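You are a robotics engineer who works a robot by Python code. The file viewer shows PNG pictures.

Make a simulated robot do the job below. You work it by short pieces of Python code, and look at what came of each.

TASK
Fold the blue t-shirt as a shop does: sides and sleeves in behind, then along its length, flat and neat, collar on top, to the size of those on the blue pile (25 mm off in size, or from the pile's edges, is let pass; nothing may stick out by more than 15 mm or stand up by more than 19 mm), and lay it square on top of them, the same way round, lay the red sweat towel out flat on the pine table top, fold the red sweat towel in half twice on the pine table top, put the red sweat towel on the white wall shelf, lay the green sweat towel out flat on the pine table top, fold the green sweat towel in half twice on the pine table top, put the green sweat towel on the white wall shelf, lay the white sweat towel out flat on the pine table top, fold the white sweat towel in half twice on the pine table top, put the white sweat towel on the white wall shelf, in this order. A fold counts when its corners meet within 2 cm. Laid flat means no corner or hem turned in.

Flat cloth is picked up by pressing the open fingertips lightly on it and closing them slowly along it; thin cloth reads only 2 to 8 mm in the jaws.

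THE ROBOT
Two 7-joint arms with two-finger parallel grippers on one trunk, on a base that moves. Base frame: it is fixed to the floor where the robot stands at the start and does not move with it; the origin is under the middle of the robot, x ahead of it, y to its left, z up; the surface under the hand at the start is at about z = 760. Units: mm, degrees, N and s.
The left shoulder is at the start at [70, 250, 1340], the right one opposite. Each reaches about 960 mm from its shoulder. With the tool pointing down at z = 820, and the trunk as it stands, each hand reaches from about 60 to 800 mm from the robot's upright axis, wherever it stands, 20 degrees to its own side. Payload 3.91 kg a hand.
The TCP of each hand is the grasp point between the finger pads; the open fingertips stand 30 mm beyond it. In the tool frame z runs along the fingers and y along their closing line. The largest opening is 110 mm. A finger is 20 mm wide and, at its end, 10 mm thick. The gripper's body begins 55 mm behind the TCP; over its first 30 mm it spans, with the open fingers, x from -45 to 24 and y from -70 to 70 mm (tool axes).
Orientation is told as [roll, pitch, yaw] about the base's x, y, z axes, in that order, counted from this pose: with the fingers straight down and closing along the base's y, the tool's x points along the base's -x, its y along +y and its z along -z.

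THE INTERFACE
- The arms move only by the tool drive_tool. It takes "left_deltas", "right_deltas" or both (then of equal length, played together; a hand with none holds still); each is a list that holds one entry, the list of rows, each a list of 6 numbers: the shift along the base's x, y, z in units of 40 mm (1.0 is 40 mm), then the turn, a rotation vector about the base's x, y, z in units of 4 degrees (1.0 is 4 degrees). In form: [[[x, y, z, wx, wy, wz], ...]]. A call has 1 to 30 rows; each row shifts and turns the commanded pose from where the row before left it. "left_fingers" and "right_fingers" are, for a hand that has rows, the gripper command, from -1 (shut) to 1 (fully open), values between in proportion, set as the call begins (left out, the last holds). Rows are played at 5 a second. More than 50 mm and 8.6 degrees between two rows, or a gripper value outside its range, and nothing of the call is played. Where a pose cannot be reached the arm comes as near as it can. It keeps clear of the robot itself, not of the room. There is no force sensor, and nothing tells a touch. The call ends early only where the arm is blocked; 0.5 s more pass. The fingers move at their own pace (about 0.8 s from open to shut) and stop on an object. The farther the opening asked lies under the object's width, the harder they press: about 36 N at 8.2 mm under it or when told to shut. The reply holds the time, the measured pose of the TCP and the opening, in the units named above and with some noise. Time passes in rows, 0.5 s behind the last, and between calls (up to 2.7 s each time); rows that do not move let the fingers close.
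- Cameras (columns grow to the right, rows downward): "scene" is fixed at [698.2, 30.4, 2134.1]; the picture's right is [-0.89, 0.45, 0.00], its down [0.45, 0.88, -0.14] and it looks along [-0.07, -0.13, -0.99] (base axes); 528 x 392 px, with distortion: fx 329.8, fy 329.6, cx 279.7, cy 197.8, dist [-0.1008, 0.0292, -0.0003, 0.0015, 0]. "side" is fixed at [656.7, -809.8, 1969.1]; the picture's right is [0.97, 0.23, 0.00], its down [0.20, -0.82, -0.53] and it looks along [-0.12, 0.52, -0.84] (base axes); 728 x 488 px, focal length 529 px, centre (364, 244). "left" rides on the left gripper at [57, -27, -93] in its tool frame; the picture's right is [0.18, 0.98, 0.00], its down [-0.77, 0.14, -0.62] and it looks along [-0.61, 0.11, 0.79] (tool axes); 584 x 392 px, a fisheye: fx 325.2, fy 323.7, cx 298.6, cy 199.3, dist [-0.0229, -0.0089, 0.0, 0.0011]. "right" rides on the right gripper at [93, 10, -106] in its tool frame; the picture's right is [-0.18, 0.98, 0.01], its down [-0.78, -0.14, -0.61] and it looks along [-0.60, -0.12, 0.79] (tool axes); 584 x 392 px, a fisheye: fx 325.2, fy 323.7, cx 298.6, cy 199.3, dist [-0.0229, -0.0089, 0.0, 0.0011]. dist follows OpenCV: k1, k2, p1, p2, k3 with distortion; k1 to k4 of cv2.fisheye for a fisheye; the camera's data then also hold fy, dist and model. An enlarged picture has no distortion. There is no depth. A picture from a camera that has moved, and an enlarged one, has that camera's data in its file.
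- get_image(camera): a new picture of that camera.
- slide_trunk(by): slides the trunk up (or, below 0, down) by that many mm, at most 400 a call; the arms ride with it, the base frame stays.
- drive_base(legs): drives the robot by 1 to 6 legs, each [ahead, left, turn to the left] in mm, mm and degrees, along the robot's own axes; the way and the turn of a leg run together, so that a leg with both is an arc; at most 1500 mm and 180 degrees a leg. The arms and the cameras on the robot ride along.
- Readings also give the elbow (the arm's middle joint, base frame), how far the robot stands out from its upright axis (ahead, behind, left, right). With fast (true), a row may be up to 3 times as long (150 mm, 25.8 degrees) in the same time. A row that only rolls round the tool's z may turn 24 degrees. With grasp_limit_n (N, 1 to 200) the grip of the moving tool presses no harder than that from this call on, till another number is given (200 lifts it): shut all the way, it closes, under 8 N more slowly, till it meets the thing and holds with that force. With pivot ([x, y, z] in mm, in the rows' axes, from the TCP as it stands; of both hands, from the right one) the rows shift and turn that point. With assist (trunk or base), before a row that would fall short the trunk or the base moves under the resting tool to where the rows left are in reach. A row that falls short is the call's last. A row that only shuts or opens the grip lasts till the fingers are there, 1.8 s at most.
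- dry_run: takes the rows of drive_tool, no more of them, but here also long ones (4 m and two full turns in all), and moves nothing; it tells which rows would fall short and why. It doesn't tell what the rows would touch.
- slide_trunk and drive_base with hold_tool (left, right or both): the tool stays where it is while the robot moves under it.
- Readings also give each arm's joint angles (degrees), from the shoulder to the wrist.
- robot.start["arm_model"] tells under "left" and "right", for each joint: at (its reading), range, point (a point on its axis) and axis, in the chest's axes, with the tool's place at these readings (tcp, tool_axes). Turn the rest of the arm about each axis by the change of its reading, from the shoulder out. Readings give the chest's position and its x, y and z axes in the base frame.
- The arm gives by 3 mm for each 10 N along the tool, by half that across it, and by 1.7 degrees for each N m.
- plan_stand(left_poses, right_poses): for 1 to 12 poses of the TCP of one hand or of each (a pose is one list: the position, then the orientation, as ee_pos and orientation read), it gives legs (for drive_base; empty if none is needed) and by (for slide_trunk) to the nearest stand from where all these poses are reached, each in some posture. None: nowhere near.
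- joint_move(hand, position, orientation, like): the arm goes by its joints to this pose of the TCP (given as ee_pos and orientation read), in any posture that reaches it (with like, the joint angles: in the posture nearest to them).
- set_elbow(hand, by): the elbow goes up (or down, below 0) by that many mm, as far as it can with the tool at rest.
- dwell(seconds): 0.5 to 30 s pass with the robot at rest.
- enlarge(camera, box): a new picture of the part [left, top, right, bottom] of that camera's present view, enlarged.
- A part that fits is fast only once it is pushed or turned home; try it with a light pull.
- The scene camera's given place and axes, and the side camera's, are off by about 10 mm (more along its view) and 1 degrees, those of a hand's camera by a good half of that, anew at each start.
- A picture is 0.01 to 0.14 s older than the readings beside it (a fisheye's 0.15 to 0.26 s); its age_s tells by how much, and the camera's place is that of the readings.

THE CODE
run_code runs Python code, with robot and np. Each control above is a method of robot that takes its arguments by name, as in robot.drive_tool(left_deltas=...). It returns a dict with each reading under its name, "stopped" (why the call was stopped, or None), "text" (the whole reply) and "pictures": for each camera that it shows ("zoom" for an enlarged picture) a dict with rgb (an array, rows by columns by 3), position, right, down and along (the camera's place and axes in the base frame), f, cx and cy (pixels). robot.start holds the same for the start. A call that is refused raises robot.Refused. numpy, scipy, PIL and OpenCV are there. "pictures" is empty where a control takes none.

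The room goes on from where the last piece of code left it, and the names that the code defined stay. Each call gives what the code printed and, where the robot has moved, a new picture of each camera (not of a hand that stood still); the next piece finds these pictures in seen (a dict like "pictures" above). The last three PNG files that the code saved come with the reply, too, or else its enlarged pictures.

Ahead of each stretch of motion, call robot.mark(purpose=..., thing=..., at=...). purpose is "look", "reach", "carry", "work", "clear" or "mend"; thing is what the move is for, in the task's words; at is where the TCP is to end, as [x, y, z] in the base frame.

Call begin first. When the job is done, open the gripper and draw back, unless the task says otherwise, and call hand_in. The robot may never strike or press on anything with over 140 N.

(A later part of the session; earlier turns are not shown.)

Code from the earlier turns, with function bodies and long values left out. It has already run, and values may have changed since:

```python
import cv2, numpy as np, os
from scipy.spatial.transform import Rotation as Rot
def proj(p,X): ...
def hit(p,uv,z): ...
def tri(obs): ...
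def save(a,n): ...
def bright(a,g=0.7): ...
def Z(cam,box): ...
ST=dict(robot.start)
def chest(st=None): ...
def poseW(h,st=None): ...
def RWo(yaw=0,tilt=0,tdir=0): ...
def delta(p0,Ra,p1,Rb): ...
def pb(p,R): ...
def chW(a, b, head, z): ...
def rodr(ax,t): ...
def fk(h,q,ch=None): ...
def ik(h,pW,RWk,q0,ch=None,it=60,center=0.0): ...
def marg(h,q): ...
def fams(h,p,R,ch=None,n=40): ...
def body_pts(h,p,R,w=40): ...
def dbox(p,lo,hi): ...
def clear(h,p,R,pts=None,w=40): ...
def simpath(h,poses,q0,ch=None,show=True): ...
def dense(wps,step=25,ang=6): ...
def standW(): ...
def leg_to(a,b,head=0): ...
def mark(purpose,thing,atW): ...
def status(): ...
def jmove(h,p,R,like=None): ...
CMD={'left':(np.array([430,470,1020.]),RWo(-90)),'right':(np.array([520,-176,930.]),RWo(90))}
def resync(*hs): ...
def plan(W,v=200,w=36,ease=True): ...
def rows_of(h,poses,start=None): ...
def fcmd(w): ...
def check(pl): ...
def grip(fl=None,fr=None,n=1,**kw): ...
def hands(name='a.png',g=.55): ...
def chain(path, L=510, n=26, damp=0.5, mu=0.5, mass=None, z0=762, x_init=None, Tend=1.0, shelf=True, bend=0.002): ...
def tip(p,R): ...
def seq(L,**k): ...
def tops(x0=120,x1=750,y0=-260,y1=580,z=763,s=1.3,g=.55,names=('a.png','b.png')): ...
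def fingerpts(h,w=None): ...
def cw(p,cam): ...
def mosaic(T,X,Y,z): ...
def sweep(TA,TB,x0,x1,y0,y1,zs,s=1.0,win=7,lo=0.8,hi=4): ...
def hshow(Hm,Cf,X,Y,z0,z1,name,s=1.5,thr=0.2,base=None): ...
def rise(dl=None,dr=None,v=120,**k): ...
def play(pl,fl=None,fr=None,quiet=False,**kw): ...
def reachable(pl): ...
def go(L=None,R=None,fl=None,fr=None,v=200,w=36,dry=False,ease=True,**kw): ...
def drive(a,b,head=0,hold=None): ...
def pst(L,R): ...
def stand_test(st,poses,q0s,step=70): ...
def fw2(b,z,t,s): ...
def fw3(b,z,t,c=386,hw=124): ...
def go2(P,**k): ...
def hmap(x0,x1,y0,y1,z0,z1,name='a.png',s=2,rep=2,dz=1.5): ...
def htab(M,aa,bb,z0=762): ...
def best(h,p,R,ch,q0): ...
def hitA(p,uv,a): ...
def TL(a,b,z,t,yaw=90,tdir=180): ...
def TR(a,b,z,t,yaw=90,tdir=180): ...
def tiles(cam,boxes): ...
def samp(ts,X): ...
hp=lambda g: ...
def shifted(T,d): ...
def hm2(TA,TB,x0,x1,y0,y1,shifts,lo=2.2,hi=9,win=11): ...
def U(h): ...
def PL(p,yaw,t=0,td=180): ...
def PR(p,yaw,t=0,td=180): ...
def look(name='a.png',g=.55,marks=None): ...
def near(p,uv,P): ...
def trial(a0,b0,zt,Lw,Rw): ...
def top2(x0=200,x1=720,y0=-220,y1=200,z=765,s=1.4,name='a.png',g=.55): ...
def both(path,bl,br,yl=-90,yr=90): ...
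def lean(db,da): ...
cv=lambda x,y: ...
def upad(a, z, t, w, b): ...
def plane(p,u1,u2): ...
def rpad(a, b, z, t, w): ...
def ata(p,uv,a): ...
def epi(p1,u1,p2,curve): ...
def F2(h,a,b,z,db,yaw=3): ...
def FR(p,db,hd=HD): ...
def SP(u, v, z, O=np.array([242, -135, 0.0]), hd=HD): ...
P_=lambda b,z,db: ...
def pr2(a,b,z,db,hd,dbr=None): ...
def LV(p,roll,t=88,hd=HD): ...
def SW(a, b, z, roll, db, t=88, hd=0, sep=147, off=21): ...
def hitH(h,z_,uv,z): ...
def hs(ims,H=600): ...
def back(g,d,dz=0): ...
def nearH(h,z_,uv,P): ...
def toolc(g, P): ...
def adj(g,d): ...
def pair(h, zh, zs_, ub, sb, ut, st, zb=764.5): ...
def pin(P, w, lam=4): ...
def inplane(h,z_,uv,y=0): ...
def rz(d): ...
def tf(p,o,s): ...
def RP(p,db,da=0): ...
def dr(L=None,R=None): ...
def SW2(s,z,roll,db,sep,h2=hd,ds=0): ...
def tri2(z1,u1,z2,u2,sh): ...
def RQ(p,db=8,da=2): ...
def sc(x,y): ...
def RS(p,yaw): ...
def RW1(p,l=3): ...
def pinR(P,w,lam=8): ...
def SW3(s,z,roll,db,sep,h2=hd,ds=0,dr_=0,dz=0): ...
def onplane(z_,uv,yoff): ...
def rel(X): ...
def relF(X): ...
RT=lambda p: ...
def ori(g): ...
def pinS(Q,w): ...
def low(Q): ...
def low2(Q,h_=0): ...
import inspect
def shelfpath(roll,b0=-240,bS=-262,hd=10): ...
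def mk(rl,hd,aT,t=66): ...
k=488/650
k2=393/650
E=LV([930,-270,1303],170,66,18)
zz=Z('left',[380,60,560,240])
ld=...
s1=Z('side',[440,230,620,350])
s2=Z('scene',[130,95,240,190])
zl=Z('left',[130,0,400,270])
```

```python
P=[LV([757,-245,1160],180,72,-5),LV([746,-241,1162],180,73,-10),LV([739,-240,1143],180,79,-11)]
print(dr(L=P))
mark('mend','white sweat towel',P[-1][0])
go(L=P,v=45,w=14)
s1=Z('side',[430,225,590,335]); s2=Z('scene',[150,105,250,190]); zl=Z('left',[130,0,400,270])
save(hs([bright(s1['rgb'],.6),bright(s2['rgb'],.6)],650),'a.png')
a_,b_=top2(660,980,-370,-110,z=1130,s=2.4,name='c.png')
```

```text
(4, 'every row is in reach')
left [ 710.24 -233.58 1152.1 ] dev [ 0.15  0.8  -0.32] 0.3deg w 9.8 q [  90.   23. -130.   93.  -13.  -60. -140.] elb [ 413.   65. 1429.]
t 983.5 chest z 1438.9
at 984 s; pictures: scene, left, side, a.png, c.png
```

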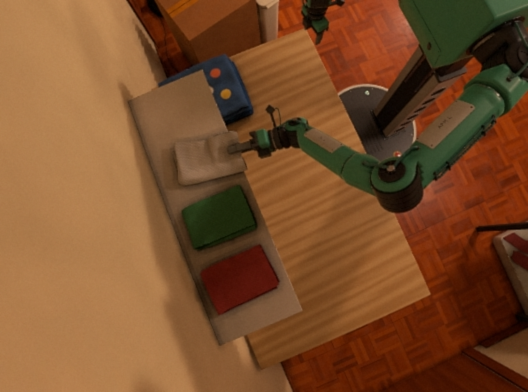

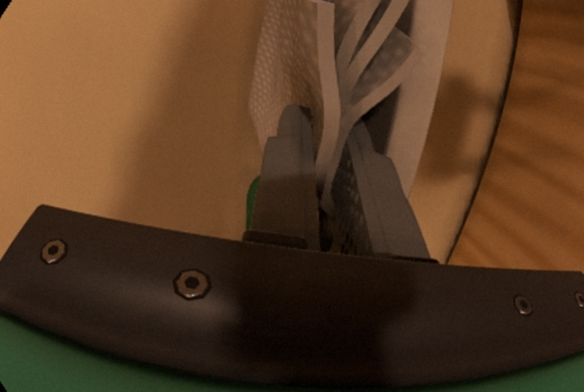

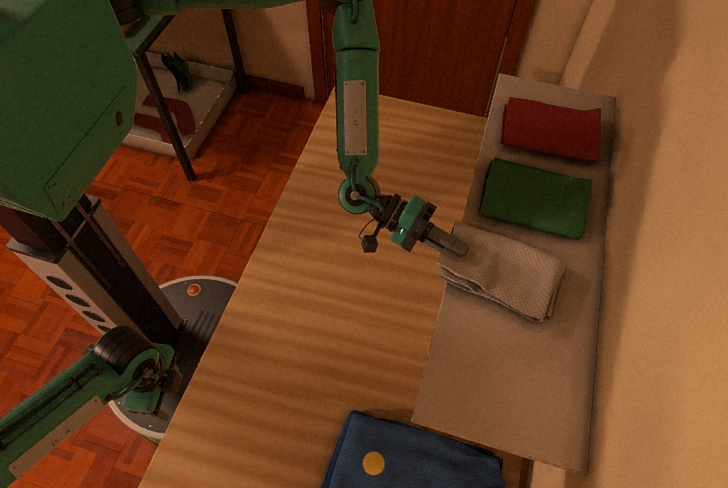

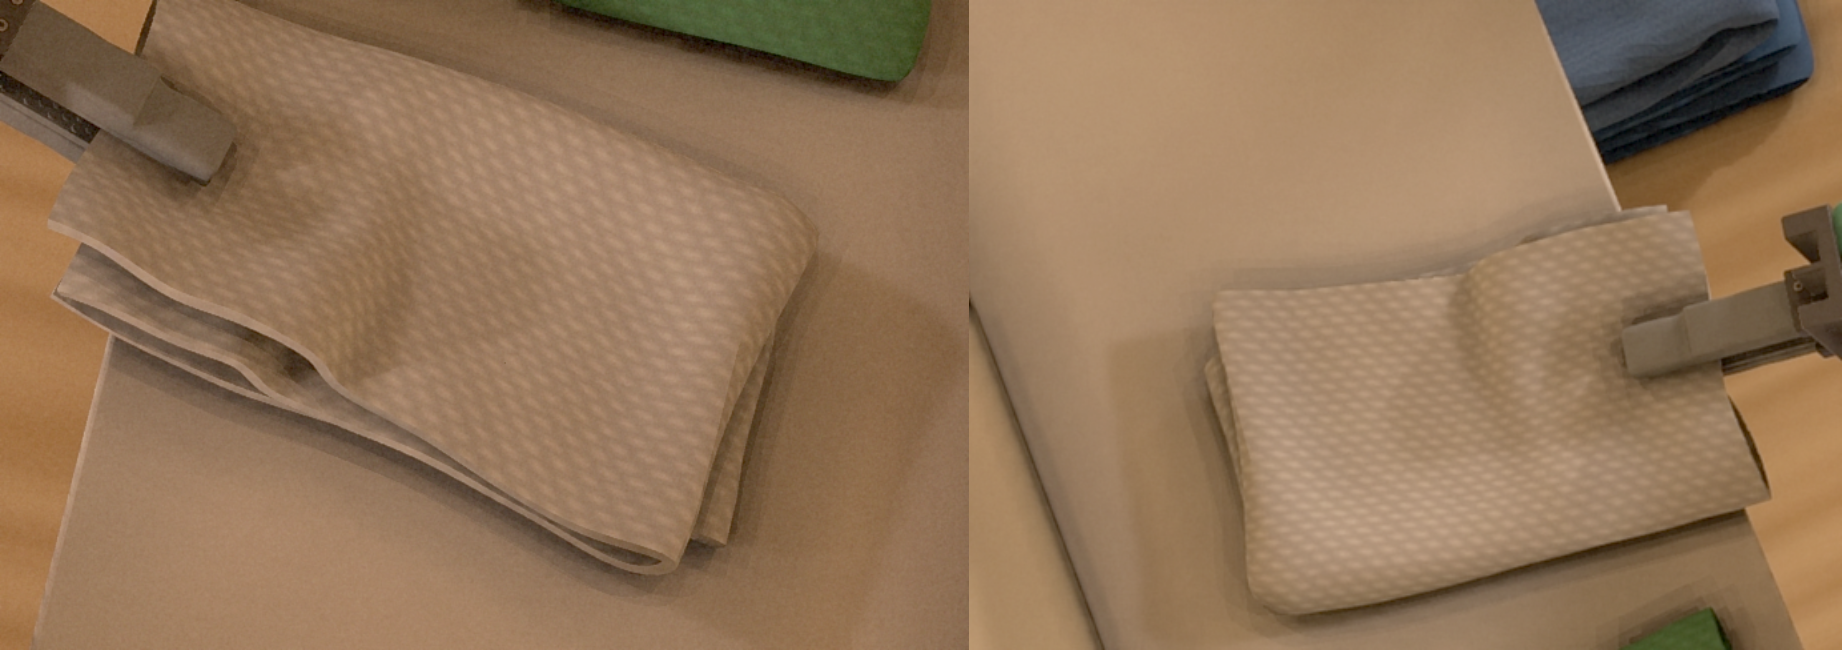

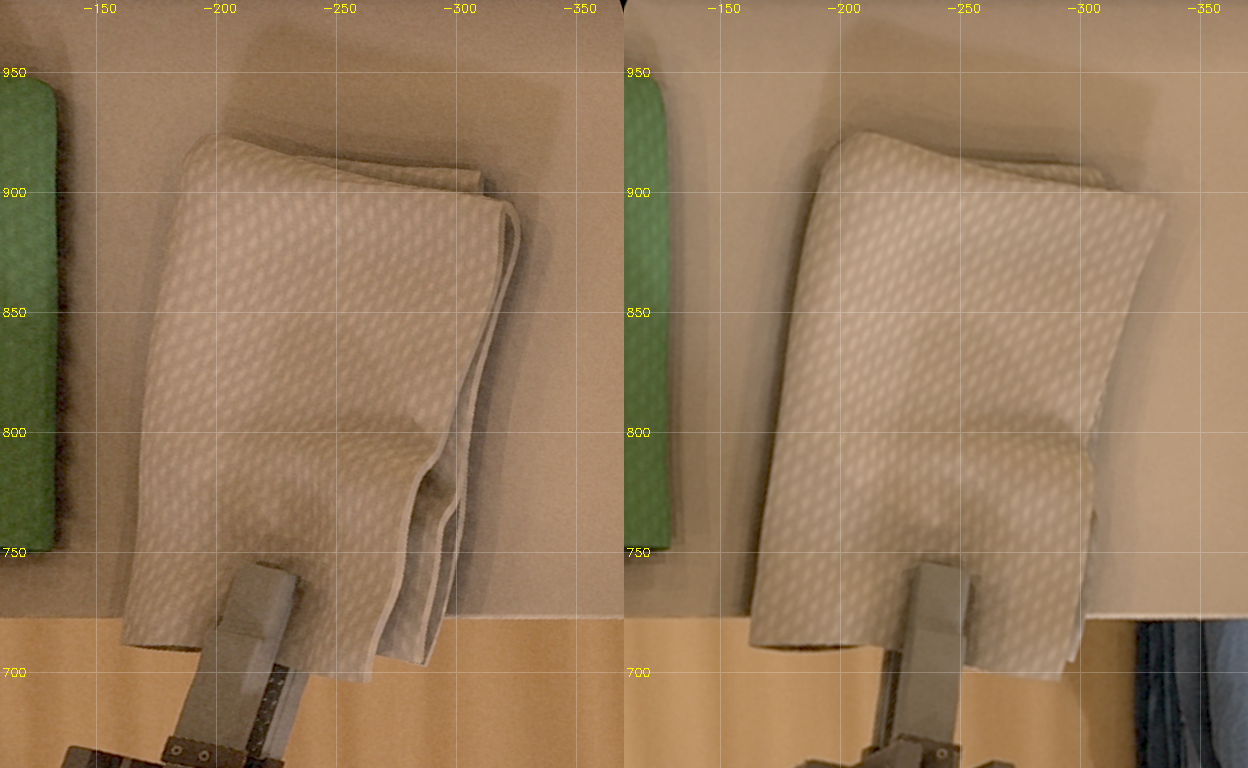

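```python
# bin position from the earlier hand picture (pose known)
p0,R0=LV([198,-240,808],180,82,0)
cam=dict(position=p0+R0@np.array([57,-27,-93]),right=R0@np.array([.18,.98,0]),down=R0@np.array([-.77,.14,-.62]),along=R0@np.array([-.61,.11,.79]),f=325.2,fy=323.7,cx=298.6,cy=199.3,model='fisheye',dist=[-0.0229,-0.0089,0,0.0011])
for uv in[(447,280),(520,175),(580,60),(403,207)]:
    print(uv,[np.round(hit(cam,uv,z)) for z in(0,100,200)])
s5=Z('side',[528,296,568,326]); s6=Z('scene',[165,132,195,156])
save(hs([bright(s5['rgb'],.6),bright(s6['rgb'],.6)],488),'a.png')
```

```text
(447, 280) [array([697., 567.,   0.]), array([624., 466., 100.]), array([552., 365., 200.])]
(520, 175) [array([679.,  32.,  -0.]), array([609.,  -6., 100.]), array([539., -45., 200.])]
(580, 60) [array([ 648., -392.,    0.]), array([ 582., -381.,  100.]), array([ 516., -370.,  200.])]
(403, 207) [array([1190.,  598.,    0.]), array([1061.,  494.,  100.]), array([931., 389., 200.])]
at 984 s; pictures: a.png
```

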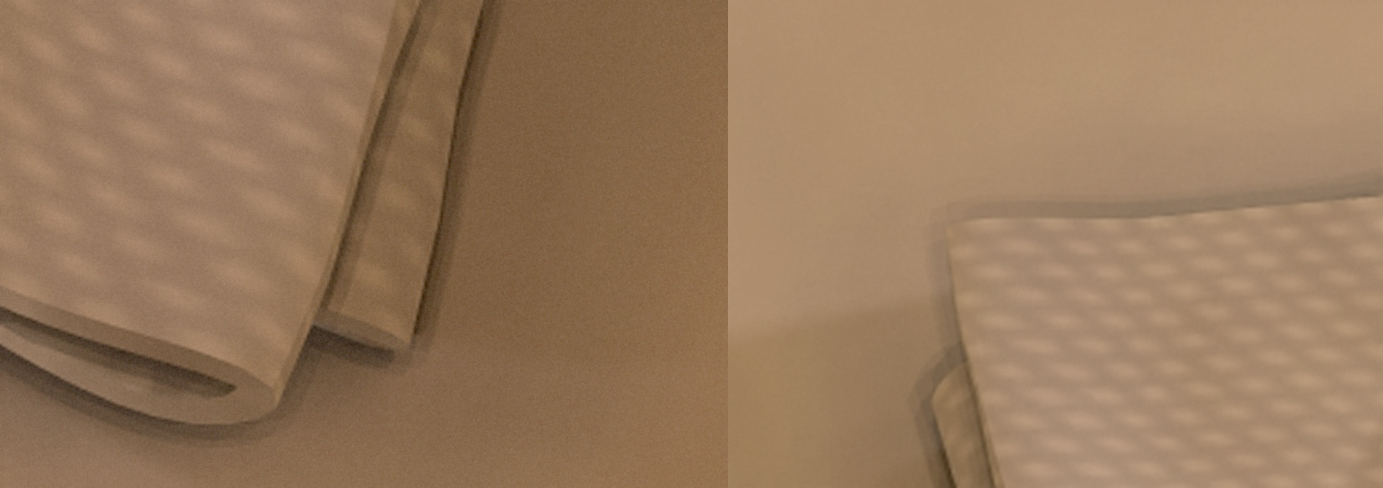

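```python
k2=393/488
print('upper tip',tri([(s5,(280,395)),(s6,((950-728)*k2,222*k2))]))
print('upper top',tri([(s5,(200,345)),(s6,((1010-728)*k2,218*k2))]))
for z in(1120,1124,1128): print('lower',z,hit(s5,(412,345),z),hit(s6,((935-728)*k2,395*k2),z),hit(s6,((966-728)*k2,362*k2),z))
for z in(1124,1128,1132): print('upper belly',z,hit(s5,(190,424),z))
def RV(Q,t=55,h_=0,roll=0):
    # right hand, closing line level, camera up; Q = low corner of the fingertips (middle between the fingers)
    R_=RWo(180+h_,t,180+h_); R_=R_@Rot.from_euler('z',roll,degrees=True).as_matrix()
    return R_
for y in(0,180):
    R_=RWo(y,55,180); print(y,np.round(R_,2))
print(poseW('right'),ST['right_joint angles'])
```

```text
upper tip (array([ 892.17, -329.28, 1147.03]), [array([-2.7, -0.5]), array([-1.2,  0.3])])
upper top (array([ 882.71, -325.94, 1146.78]), [array([-10. ,  -2.1]), array([-4.5,  1.3])])
lower 1120 [ 911.51 -304.75 1120.  ] [ 911.15 -310.72 1120.  ] [ 903.68 -314.38 1120.  ]
lower 1124 [ 910.56 -306.92 1124.  ] [ 910.32 -309.15 1124.  ] [ 902.88 -312.79 1124.  ]
lower 1128 [ 909.6  -309.09 1128.  ] [ 909.5  -307.57 1128.  ] [ 902.08 -311.21 1128.  ]
upper belly 1124 [ 888.73 -323.29 1124.  ]
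upper belly 1128 [ 887.88 -325.39 1128.  ]
upper belly 1132 [ 887.03 -327.48 1132.  ]
0 [[-0.    0.73  0.68]
 [-1.   -0.   -0.  ]
 [ 0.   -0.68  0.73]]
180 [[-0.    0.89 -0.45]
 [ 1.    0.    0.  ]
 [ 0.   -0.45 -0.89]]
(array([ 279.13, -596.5 ,  998.9 ]), array([[ 0.17, -0.14,  0.98],
       [-0.99, -0.02,  0.17],
       [-0.  , -0.99, -0.14]])) [36.4, 65.2, -81.9, 133.1, 45.2, -76.2, 62.2]
at 984 s; pictures: none, as the robot has not moved
```

```python
R0=np.diag([-1.,1.,-1.])
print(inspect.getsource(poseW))
for h in('left','right'):
    p_,R_=poseW(h); print(h,p_-CMD[h][0],np.degrees(Rot.from_matrix(R_@CMD[h][1].T).magnitude()))
print(np.round(LV([739,-240,1143],180,79,-11)[1]-CMD['left'][1],4), LV([739,-240,1143],180,79,-11)[0]-CMD['left'][0])
for y in(0,180):
    print(y,np.round(RWo(y,55,180),2))
print(np.round(poseW('right')[1],2))
import re
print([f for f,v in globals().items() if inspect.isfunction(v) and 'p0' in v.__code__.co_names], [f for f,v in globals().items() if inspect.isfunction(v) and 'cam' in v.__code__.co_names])
```

```text
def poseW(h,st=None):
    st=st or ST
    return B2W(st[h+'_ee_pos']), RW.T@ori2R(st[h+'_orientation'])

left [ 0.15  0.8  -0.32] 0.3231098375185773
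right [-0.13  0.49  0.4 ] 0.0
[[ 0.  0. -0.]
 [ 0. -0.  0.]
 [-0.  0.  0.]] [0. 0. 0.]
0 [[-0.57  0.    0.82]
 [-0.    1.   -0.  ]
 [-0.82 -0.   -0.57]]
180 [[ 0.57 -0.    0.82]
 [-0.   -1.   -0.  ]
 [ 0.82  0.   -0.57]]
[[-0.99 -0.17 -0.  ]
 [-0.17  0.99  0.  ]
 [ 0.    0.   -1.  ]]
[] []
at 984 s; pictures: none, as the robot has not moved
```

```python
def RN(Q,t=45,h_=5):
    R_=RWo(180+h_,t,180+h_); return tip(np.array(Q,float)+10*R_[:,0]+10*R_[:,1],R_)
def appr(sg,t=45,h_=5):
    ys=[13+sg*f*(172 if sg>0 else 188) for f in(.25,.55,.85)]
    return [PR([380,-550,1090],ys[0],12,190),PR([560,-480,1215],ys[1],28,190),PR([760,-395,1225],ys[2],40,188),RN([886,-343,1172],t,h_)]
for sg in(1,-1):
  for t_,h_ in[(45,5),(48,5),(45,12)]:
    A=appr(sg,t_,h_); B=[RN([886,-338,1134],t_,h_),RN([904,-300,1134],t_,h_)]
    print(sg,t_,h_,dr(R=A+B)[1][:200])
  o=simpath('right',plan({'right':A+B},200,40)['right'],ST['right_joint angles'])
```

```text
1 45 5 right hand would fall short: row 26 (row 26: the arm is stretched; short by 4.0 mm and 0.0 degrees; the last pose is in reach with the trunk moved by -50.0 mm; with assist the robot looks for a place 
1 48 5 every row is in reach
1 45 12 every row is in reach
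right err 1 margin 7 clear shelf/wall/table [ 17.    65.85 268.41] q end [  78.35  -13.15  -84.59    9.32   67.31  -36.3  -161.86] elbow [ 416.5  -463.57 1363.31]
-1 45 5 right hand would fall short: row 23, 24, 25, 26 (row 23: the arm would meet the robot's body; short by 36.0 mm and 7.0 degrees; the last pose is in reach with the trunk moved by -50.0 mm; with assist 
-1 48 5 right hand would fall short: row 23, 24, 25, 26 (row 23: the arm would meet the robot's body; short by 36.0 mm and 7.0 degrees; another posture of the arm reaches the last pose; with assist the robot 
-1 45 12 right hand would fall short: row 25, 26, 27 (row 25: the arm would meet the robot's body; short by 28.0 mm and 2.0 degrees; another posture of the arm reaches the last pose; with assist the robot look
right err 97 margin 1 clear shelf/wall/table [ 17.    65.85 268.92] q end [ 70.69 -22.    52.76  22.03 -53.37 -41.59 171.  ] elbow [ 398.68 -438.94 1325.95]
at 984 s; pictures: scene, side
```

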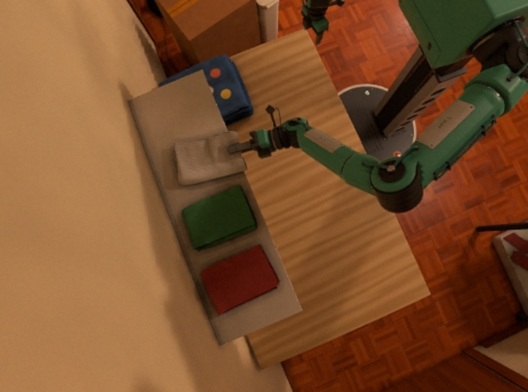

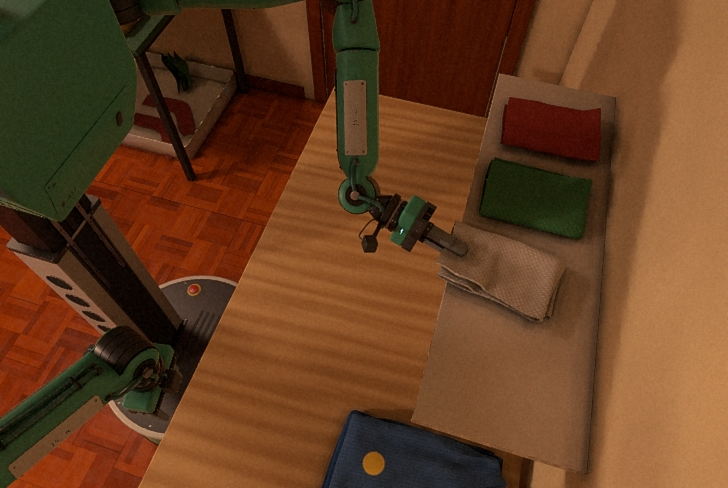

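```python
A=appr(1,47,4); A[-1]=RN([866,-346,1168],47,4); A[2]=PR([750,-398,1225],13+.85*172,40,188)
l0=CMD['left']; l1=LV([718,-236,1141],180,79,-11)
Lw=[l0,l0,(l0[0]*.5+l1[0]*.5,l1[1]),l1]
print(dr(L=Lw,R=A))
mark('mend','white sweat towel',A[-1][0])
go(L=Lw,R=A,fr=0,v=[200,220,200,110],w=42)
s1=Z('side',[470,250,600,360]); s2=Z('scene',[150,105,230,175]); zr=Z('right',[130,40,430,300])
save(hs([bright(s1['rgb'],.6),bright(s2['rgb'],.6)],650),'a.png'); save(bright(zr['rgb'],.6),'b.png')
```

```text
(23, 'every row is in reach')
left [ 689.89 -230.42 1149.1 ] dev [ 0.8  -0.04 -1.32] 0.3deg w 9.8 q [  88.   26. -127.   97.  -15.  -63. -144.] elb [ 404.   84. 1413.]
right [ 851.   -355.67 1195.7 ] dev [-0.61  1.36 -0.07] 0.2deg w 0.0 q [  83.    8.  -95.   52.   48.  -49. -121.] elb [ 434. -611. 1388.]
t 989.9 chest z 1439.4
at 990 s; pictures: scene, right, left, side, a.png, b.png
```

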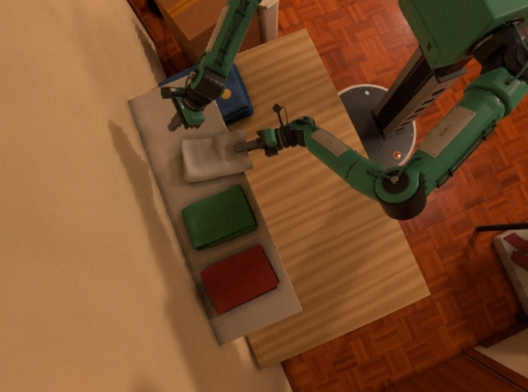

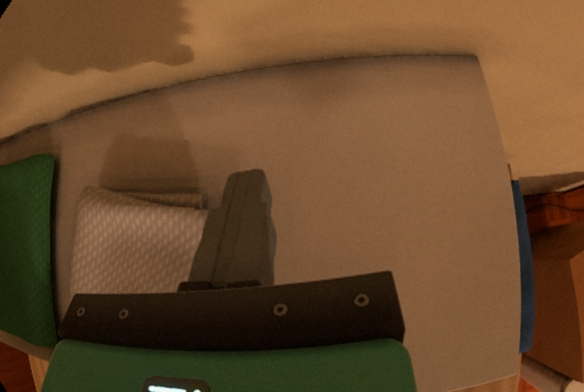

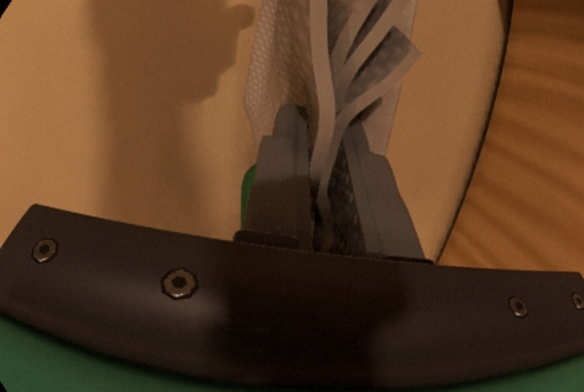

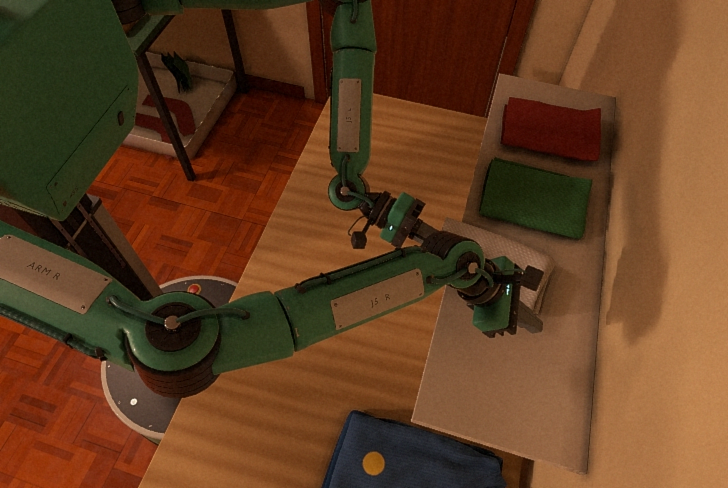

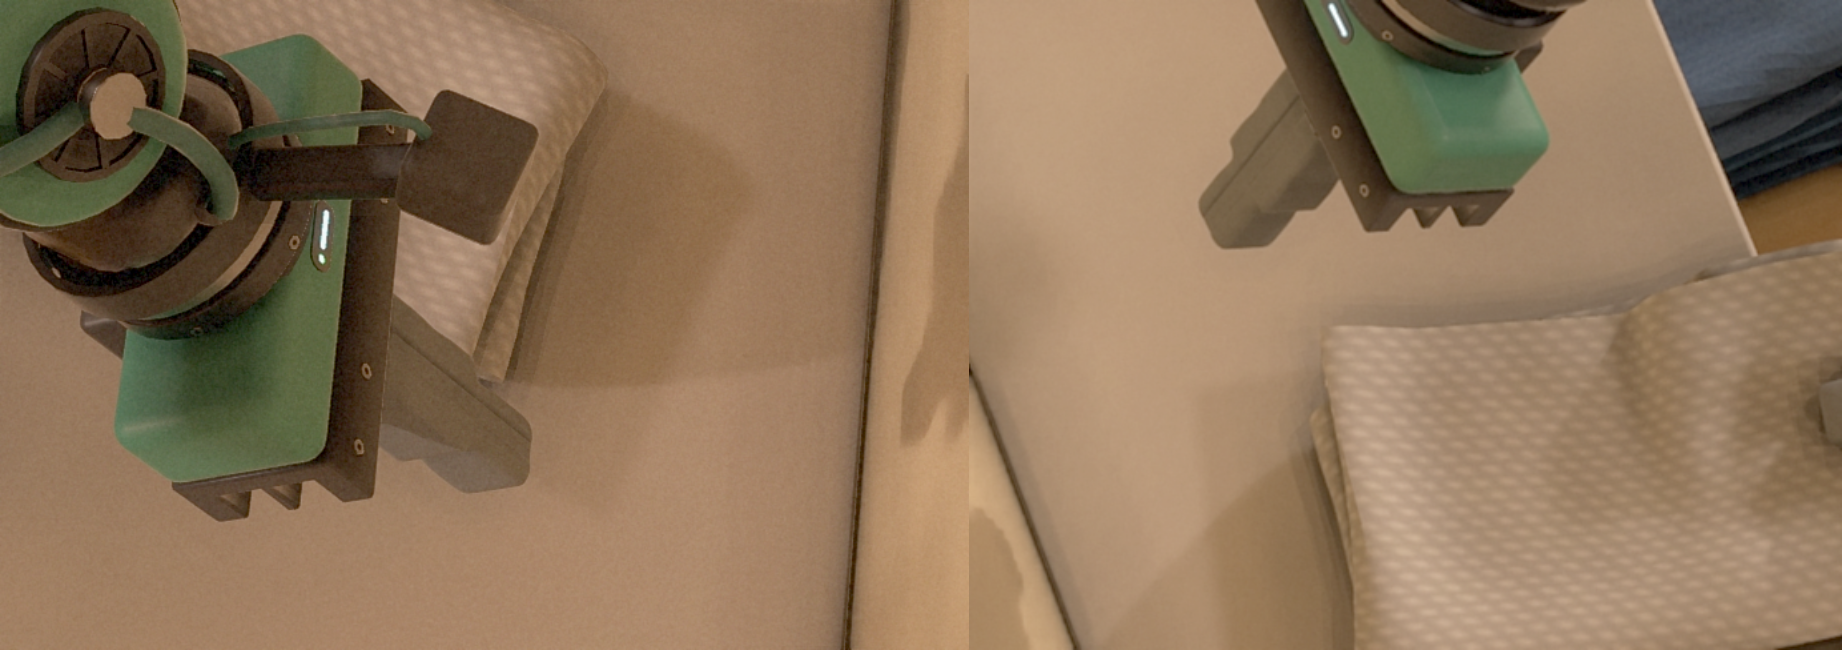

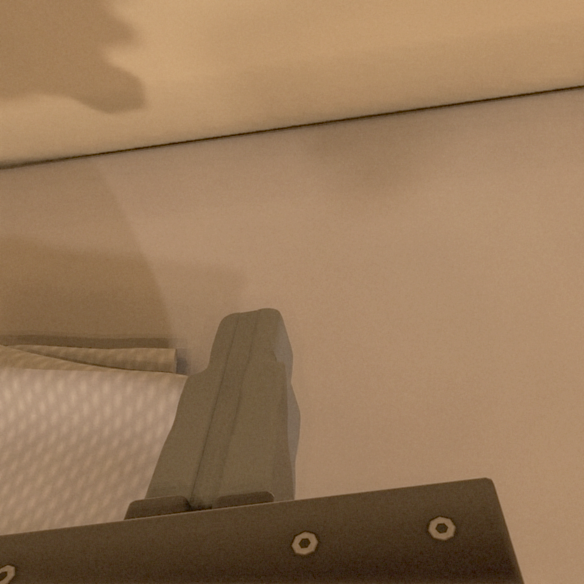

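```python
pR,RR=poseW('right'); T=pR+30*RR[:,2]
s5=Z('side',[518,305,558,341]); s6=Z('scene',[160,112,196,146])
ims=[]
for s_ in(s5,s6):
    im=bright(s_['rgb'],.6).copy()
    for dx in(-10,10):
        for dy in(-10,0,10):
            q=proj(s_,T+dx*RR[:,0]+dy*RR[:,1]); cv2.circle(im,tuple(int(v) for v in q),2,(0,255,255) if dx>0 else (255,0,0),-1)
    ims.append(im)
save(np.hstack([ims[0],np.pad(ims[1],((0,488-393),(0,0),(0,0)))]),'a.png'); print(T,T+10*RR[:,0])
```

```text
[ 872.89 -354.14 1175.24] [ 879.69 -353.63 1182.55]
at 990 s; pictures: a.png
```

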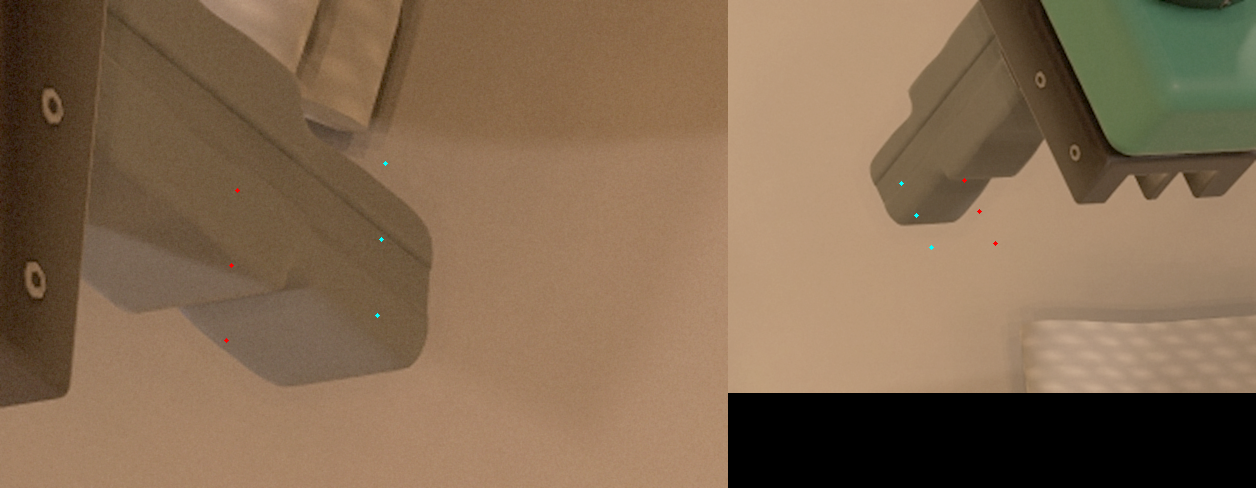

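```python
X,e=tri([(s5,(431,268)),(s6,(877-728,187))]); offR=T+10*RR[:,0]-X; print(X,e,'hand-fixed',offR)
UC=hit(s6,(1027-728,321),1147); LC=hit(s5,(368,128),1126); print(UC,LC)
zr=Z('right',[160,150,300,270]); 
im=bright(zr['rgb'],.6).copy()
for X_ in(UC+offR,LC+offR,T+10*RR[:,0]): cv2.circle(im,tuple(int(v) for v in proj(zr,X_)),3,(0,255,255),1)
save(im,'b.png')
```

```text
[ 884.21 -360.56 1192.14] [array([5.7, 1.2]), array([ 2.4, -0.6])] hand-fixed [-4.52  6.93 -9.59]
[ 868.56 -329.49 1147.  ] [ 888.42 -309.04 1126.  ]
at 990 s; pictures: b.png
```

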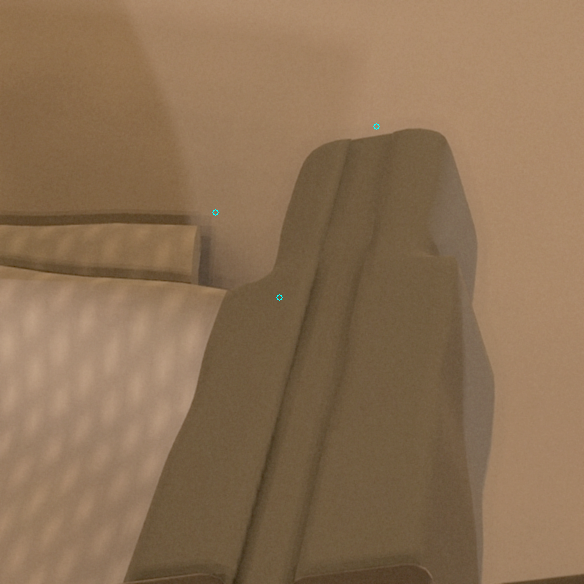

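```python
B=[RN([860,-336,1142],47,4),RN([860,-331,1128],47,4),RN([868,-317,1128],47,4),RN([881,-295,1131],47,4)]
print(dr(R=B))
mark('mend','white sweat towel',B[-1][0])
go(R=B,v=[70,45,30,30],w=20)
s1=Z('side',[490,250,590,340]); s2=Z('scene',[160,110,240,185]); zr=Z('right',[70,120,330,320])
save(hs([bright(s1['rgb'],.6),bright(s2['rgb'],.6)],650),'a.png'); save(bright(zr['rgb'],.6),'b.png')
```

```text
(4, 'every row is in reach')
right [ 865.49 -305.01 1159.  ] dev [-1.12  1.02  0.23] 0.2deg w 0.0 q [  80.   -3.  -96.   36.   50.  -44. -125.] elb [ 430. -534. 1366.]
t 993.4 chest z 1438.7
at 993 s; pictures: scene, right, side, a.png, b.png
```

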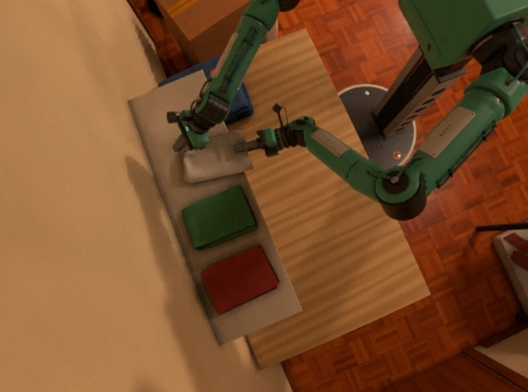

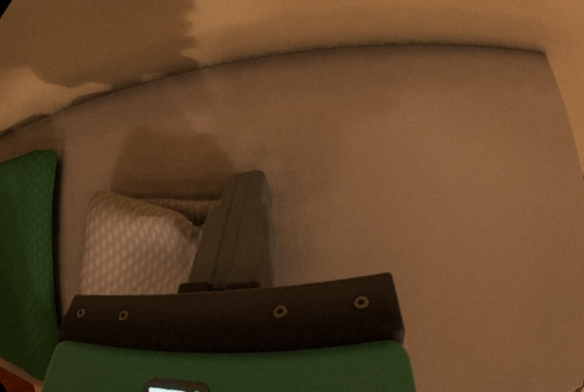

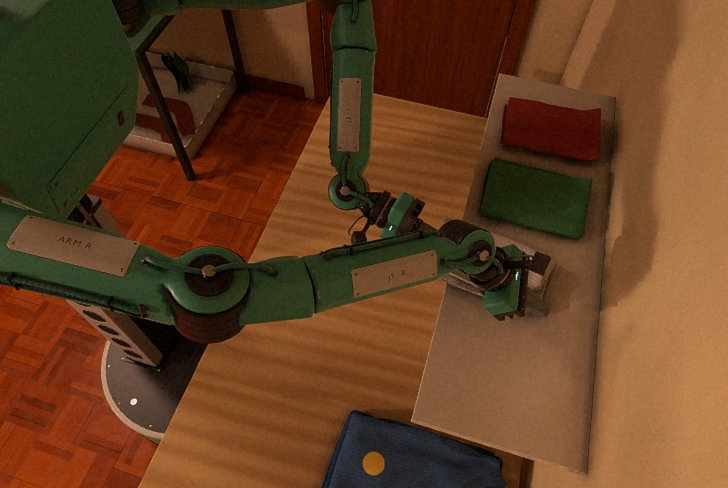

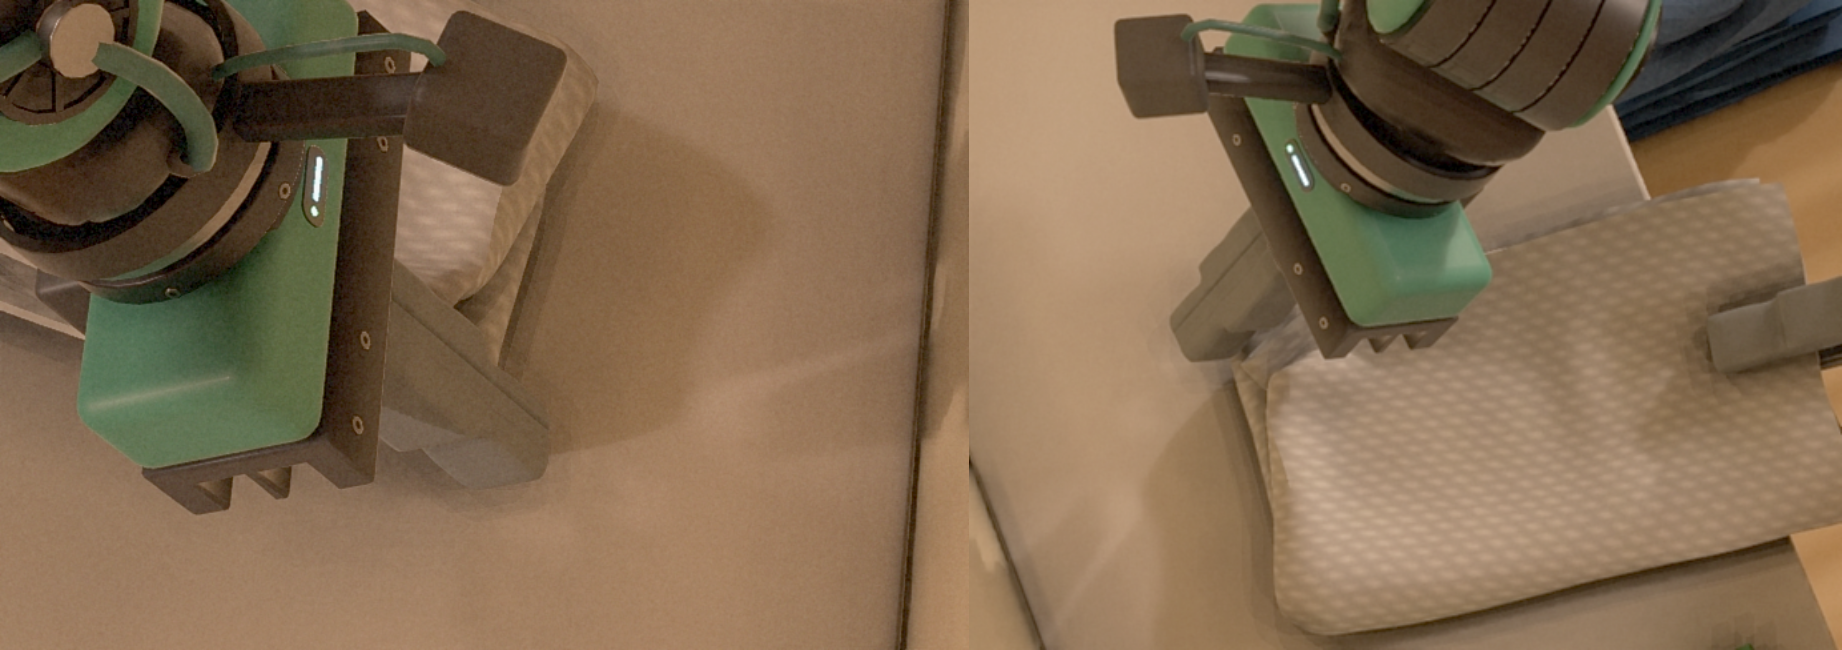

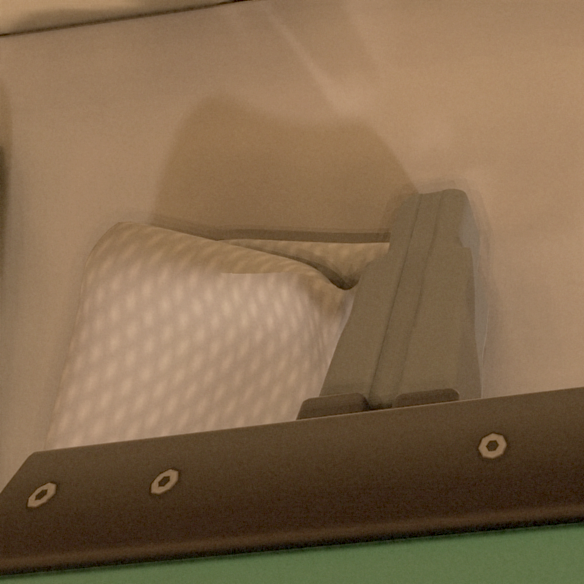

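```python
s2=Z('scene',[178,138,208,168]); zr=Z('right',[140,170,260,290]); s1=Z('side',[518,278,558,318])
save(hs([bright(s1['rgb'],.55),bright(s2['rgb'],.55),bright(zr['rgb'],.55)],500),'a.png')
zl=Z('left',[200,0,400,150]); save(cv2.rotate(bright(zl['rgb'],.55),cv2.ROTATE_90_CLOCKWISE),'b.png')
```

```text
at 993 s; pictures: a.png, b.png
```

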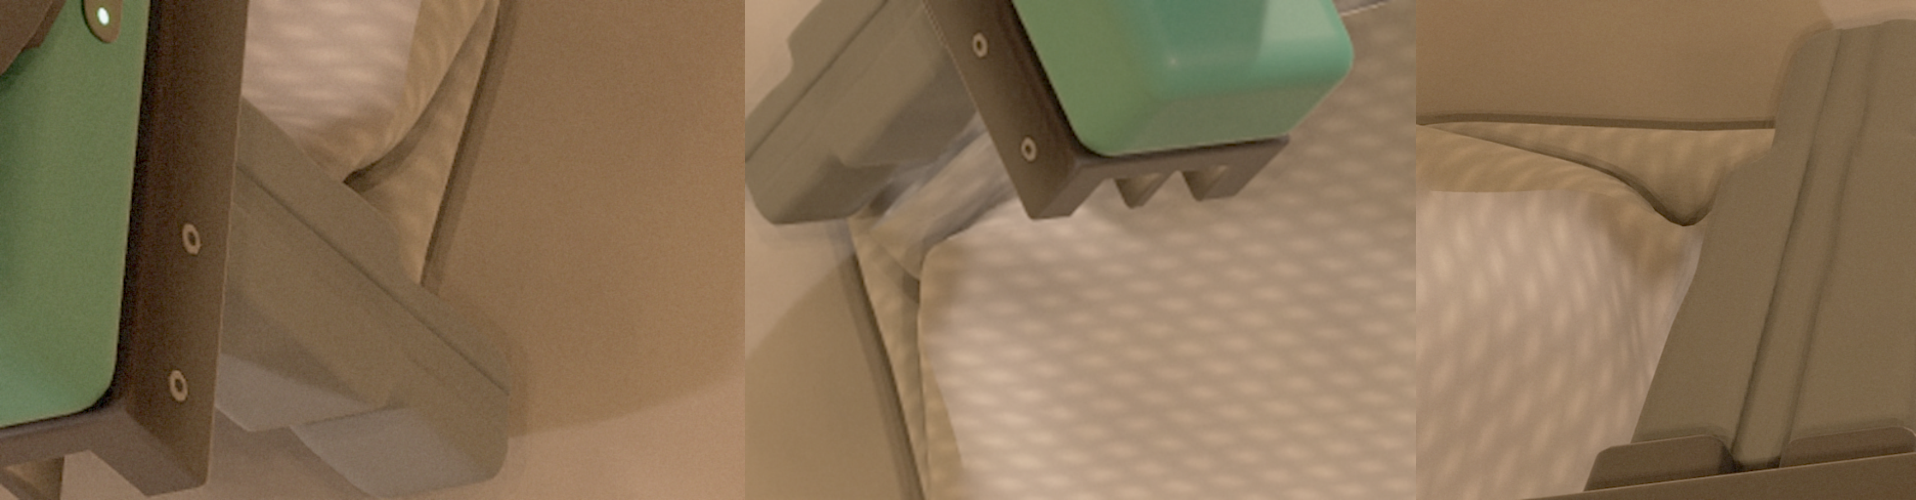

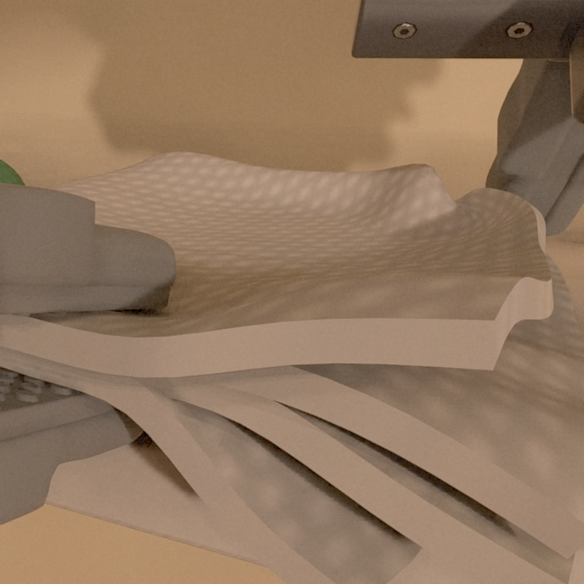

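```python
B=[RN([874,-318,1133],47,4),RN([868,-338,1145],47,4),RN([858,-362,1175],47,4)]
mark('clear','white sweat towel',B[-1][0])
go(R=B,v=[40,60,90],w=20)
s1=Z('side',[490,250,590,340]); s2=Z('scene',[160,110,250,190]); zr=Z('right',[50,130,280,320])
save(hs([bright(s1['rgb'],.6),bright(s2['rgb'],.6)],650),'a.png'); save(bright(zr['rgb'],.6),'b.png')
a_,b_=top2(640,960,-370,-110,z=1135,s=2.4,name='c.png')
```

```text
right [ 842.49 -372.47 1203.  ] dev [-1.13  0.56  0.23] 0.3deg w 0.0 q [  84.   11.  -96.   58.   49.  -50. -119.] elb [ 432. -635. 1397.]
t 995.6 chest z 1437.7
at 996 s; pictures: scene, right, side, a.png, b.png, c.png
```

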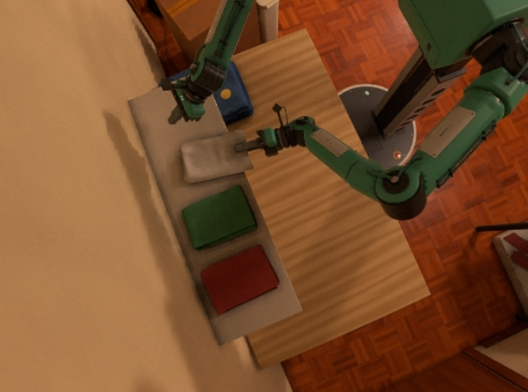

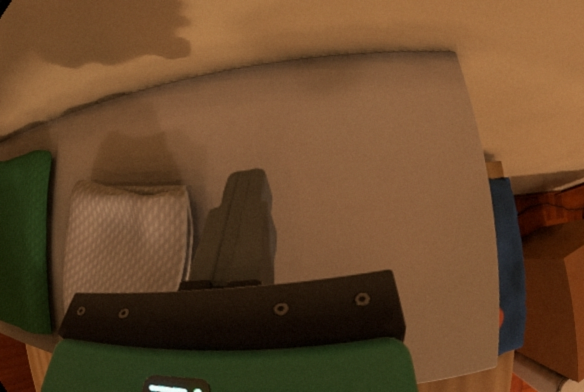

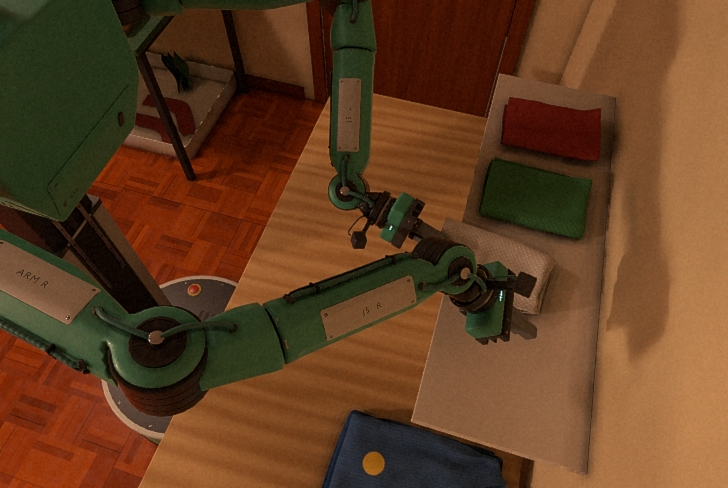

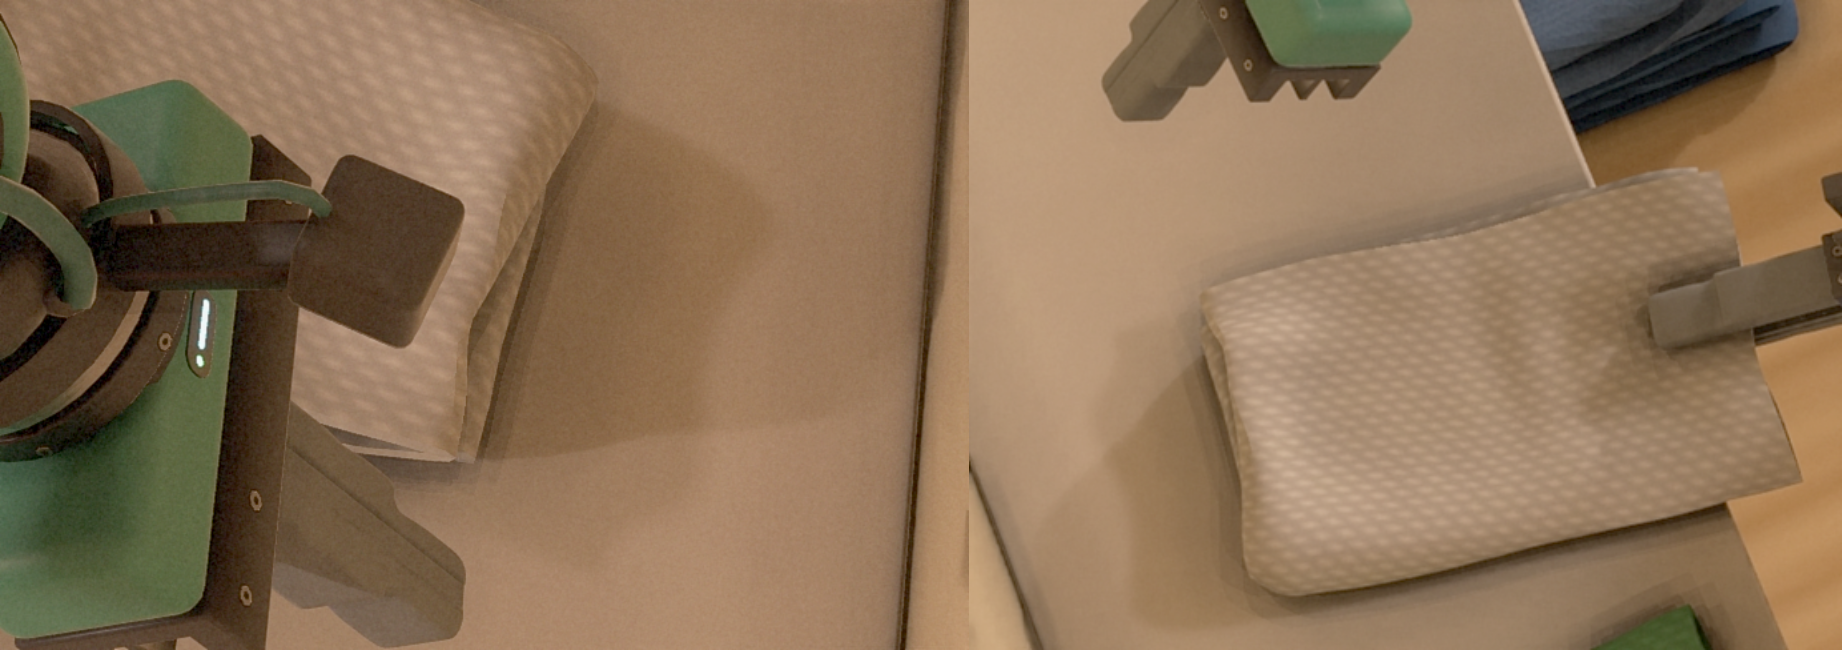

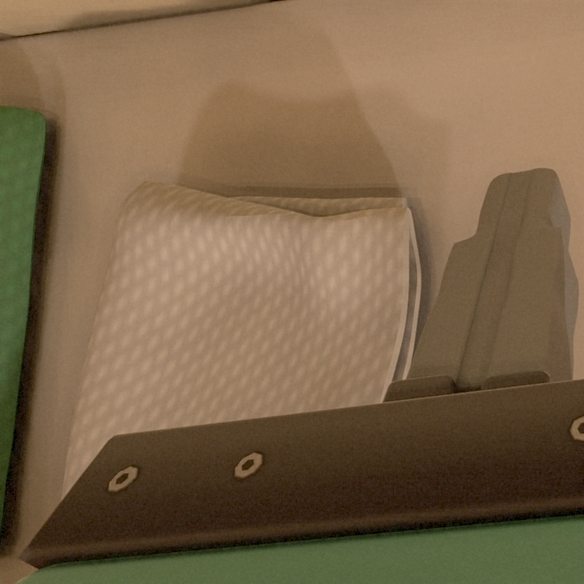

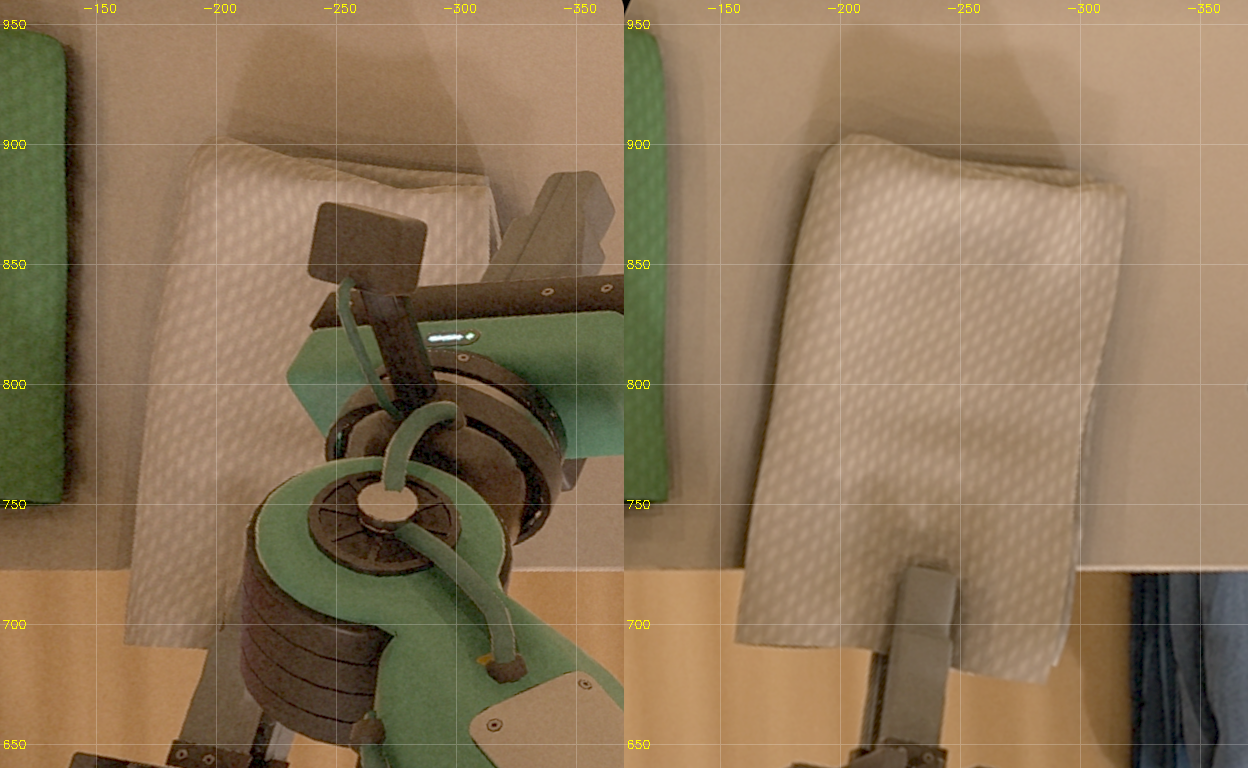

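```python
Lw=[LV([700,-233,1124],180,80,-11),LV([650,-224,1122],180,80,-11)]
print(dr(L=Lw))
mark('clear','white sweat towel',Lw[-1][0])
go(L=[LV([712,-235,1138],180,79,-11)],fl=72,v=14,w=10)
go(L=Lw,v=[40,90],w=15)
s1=Z('side',[400,210,570,340]); s2=Z('scene',[170,110,270,195]); zl=Z('left',[170,0,440,230])
save(hs([bright(s1['rgb'],.6),bright(s2['rgb'],.6)],650),'a.png'); save(cv2.rotate(bright(zl['rgb'],.6),cv2.ROTATE_90_CLOCKWISE),'b.png')
```

```text
(2, 'every row is in reach')
left [ 683.61 -229.33 1146.8 ] dev [ 0.51  0.05 -0.62] 0.1deg w 71.9 q [  88.   26. -127.   98.  -15.  -64. -144.] elb [ 404.   86. 1411.]
t 996.8 chest z 1437.7
left [ 621.11 -217.83 1129.9 ] dev [ 0.11  0.54 -1.01] 0.3deg w 71.9 q [  85.   29. -128.  107.  -20.  -72. -144.] elb [ 392.  107. 1394.]
t 998.6 chest z 1437.7
at 999 s; pictures: scene, left, side, a.png, b.png
```

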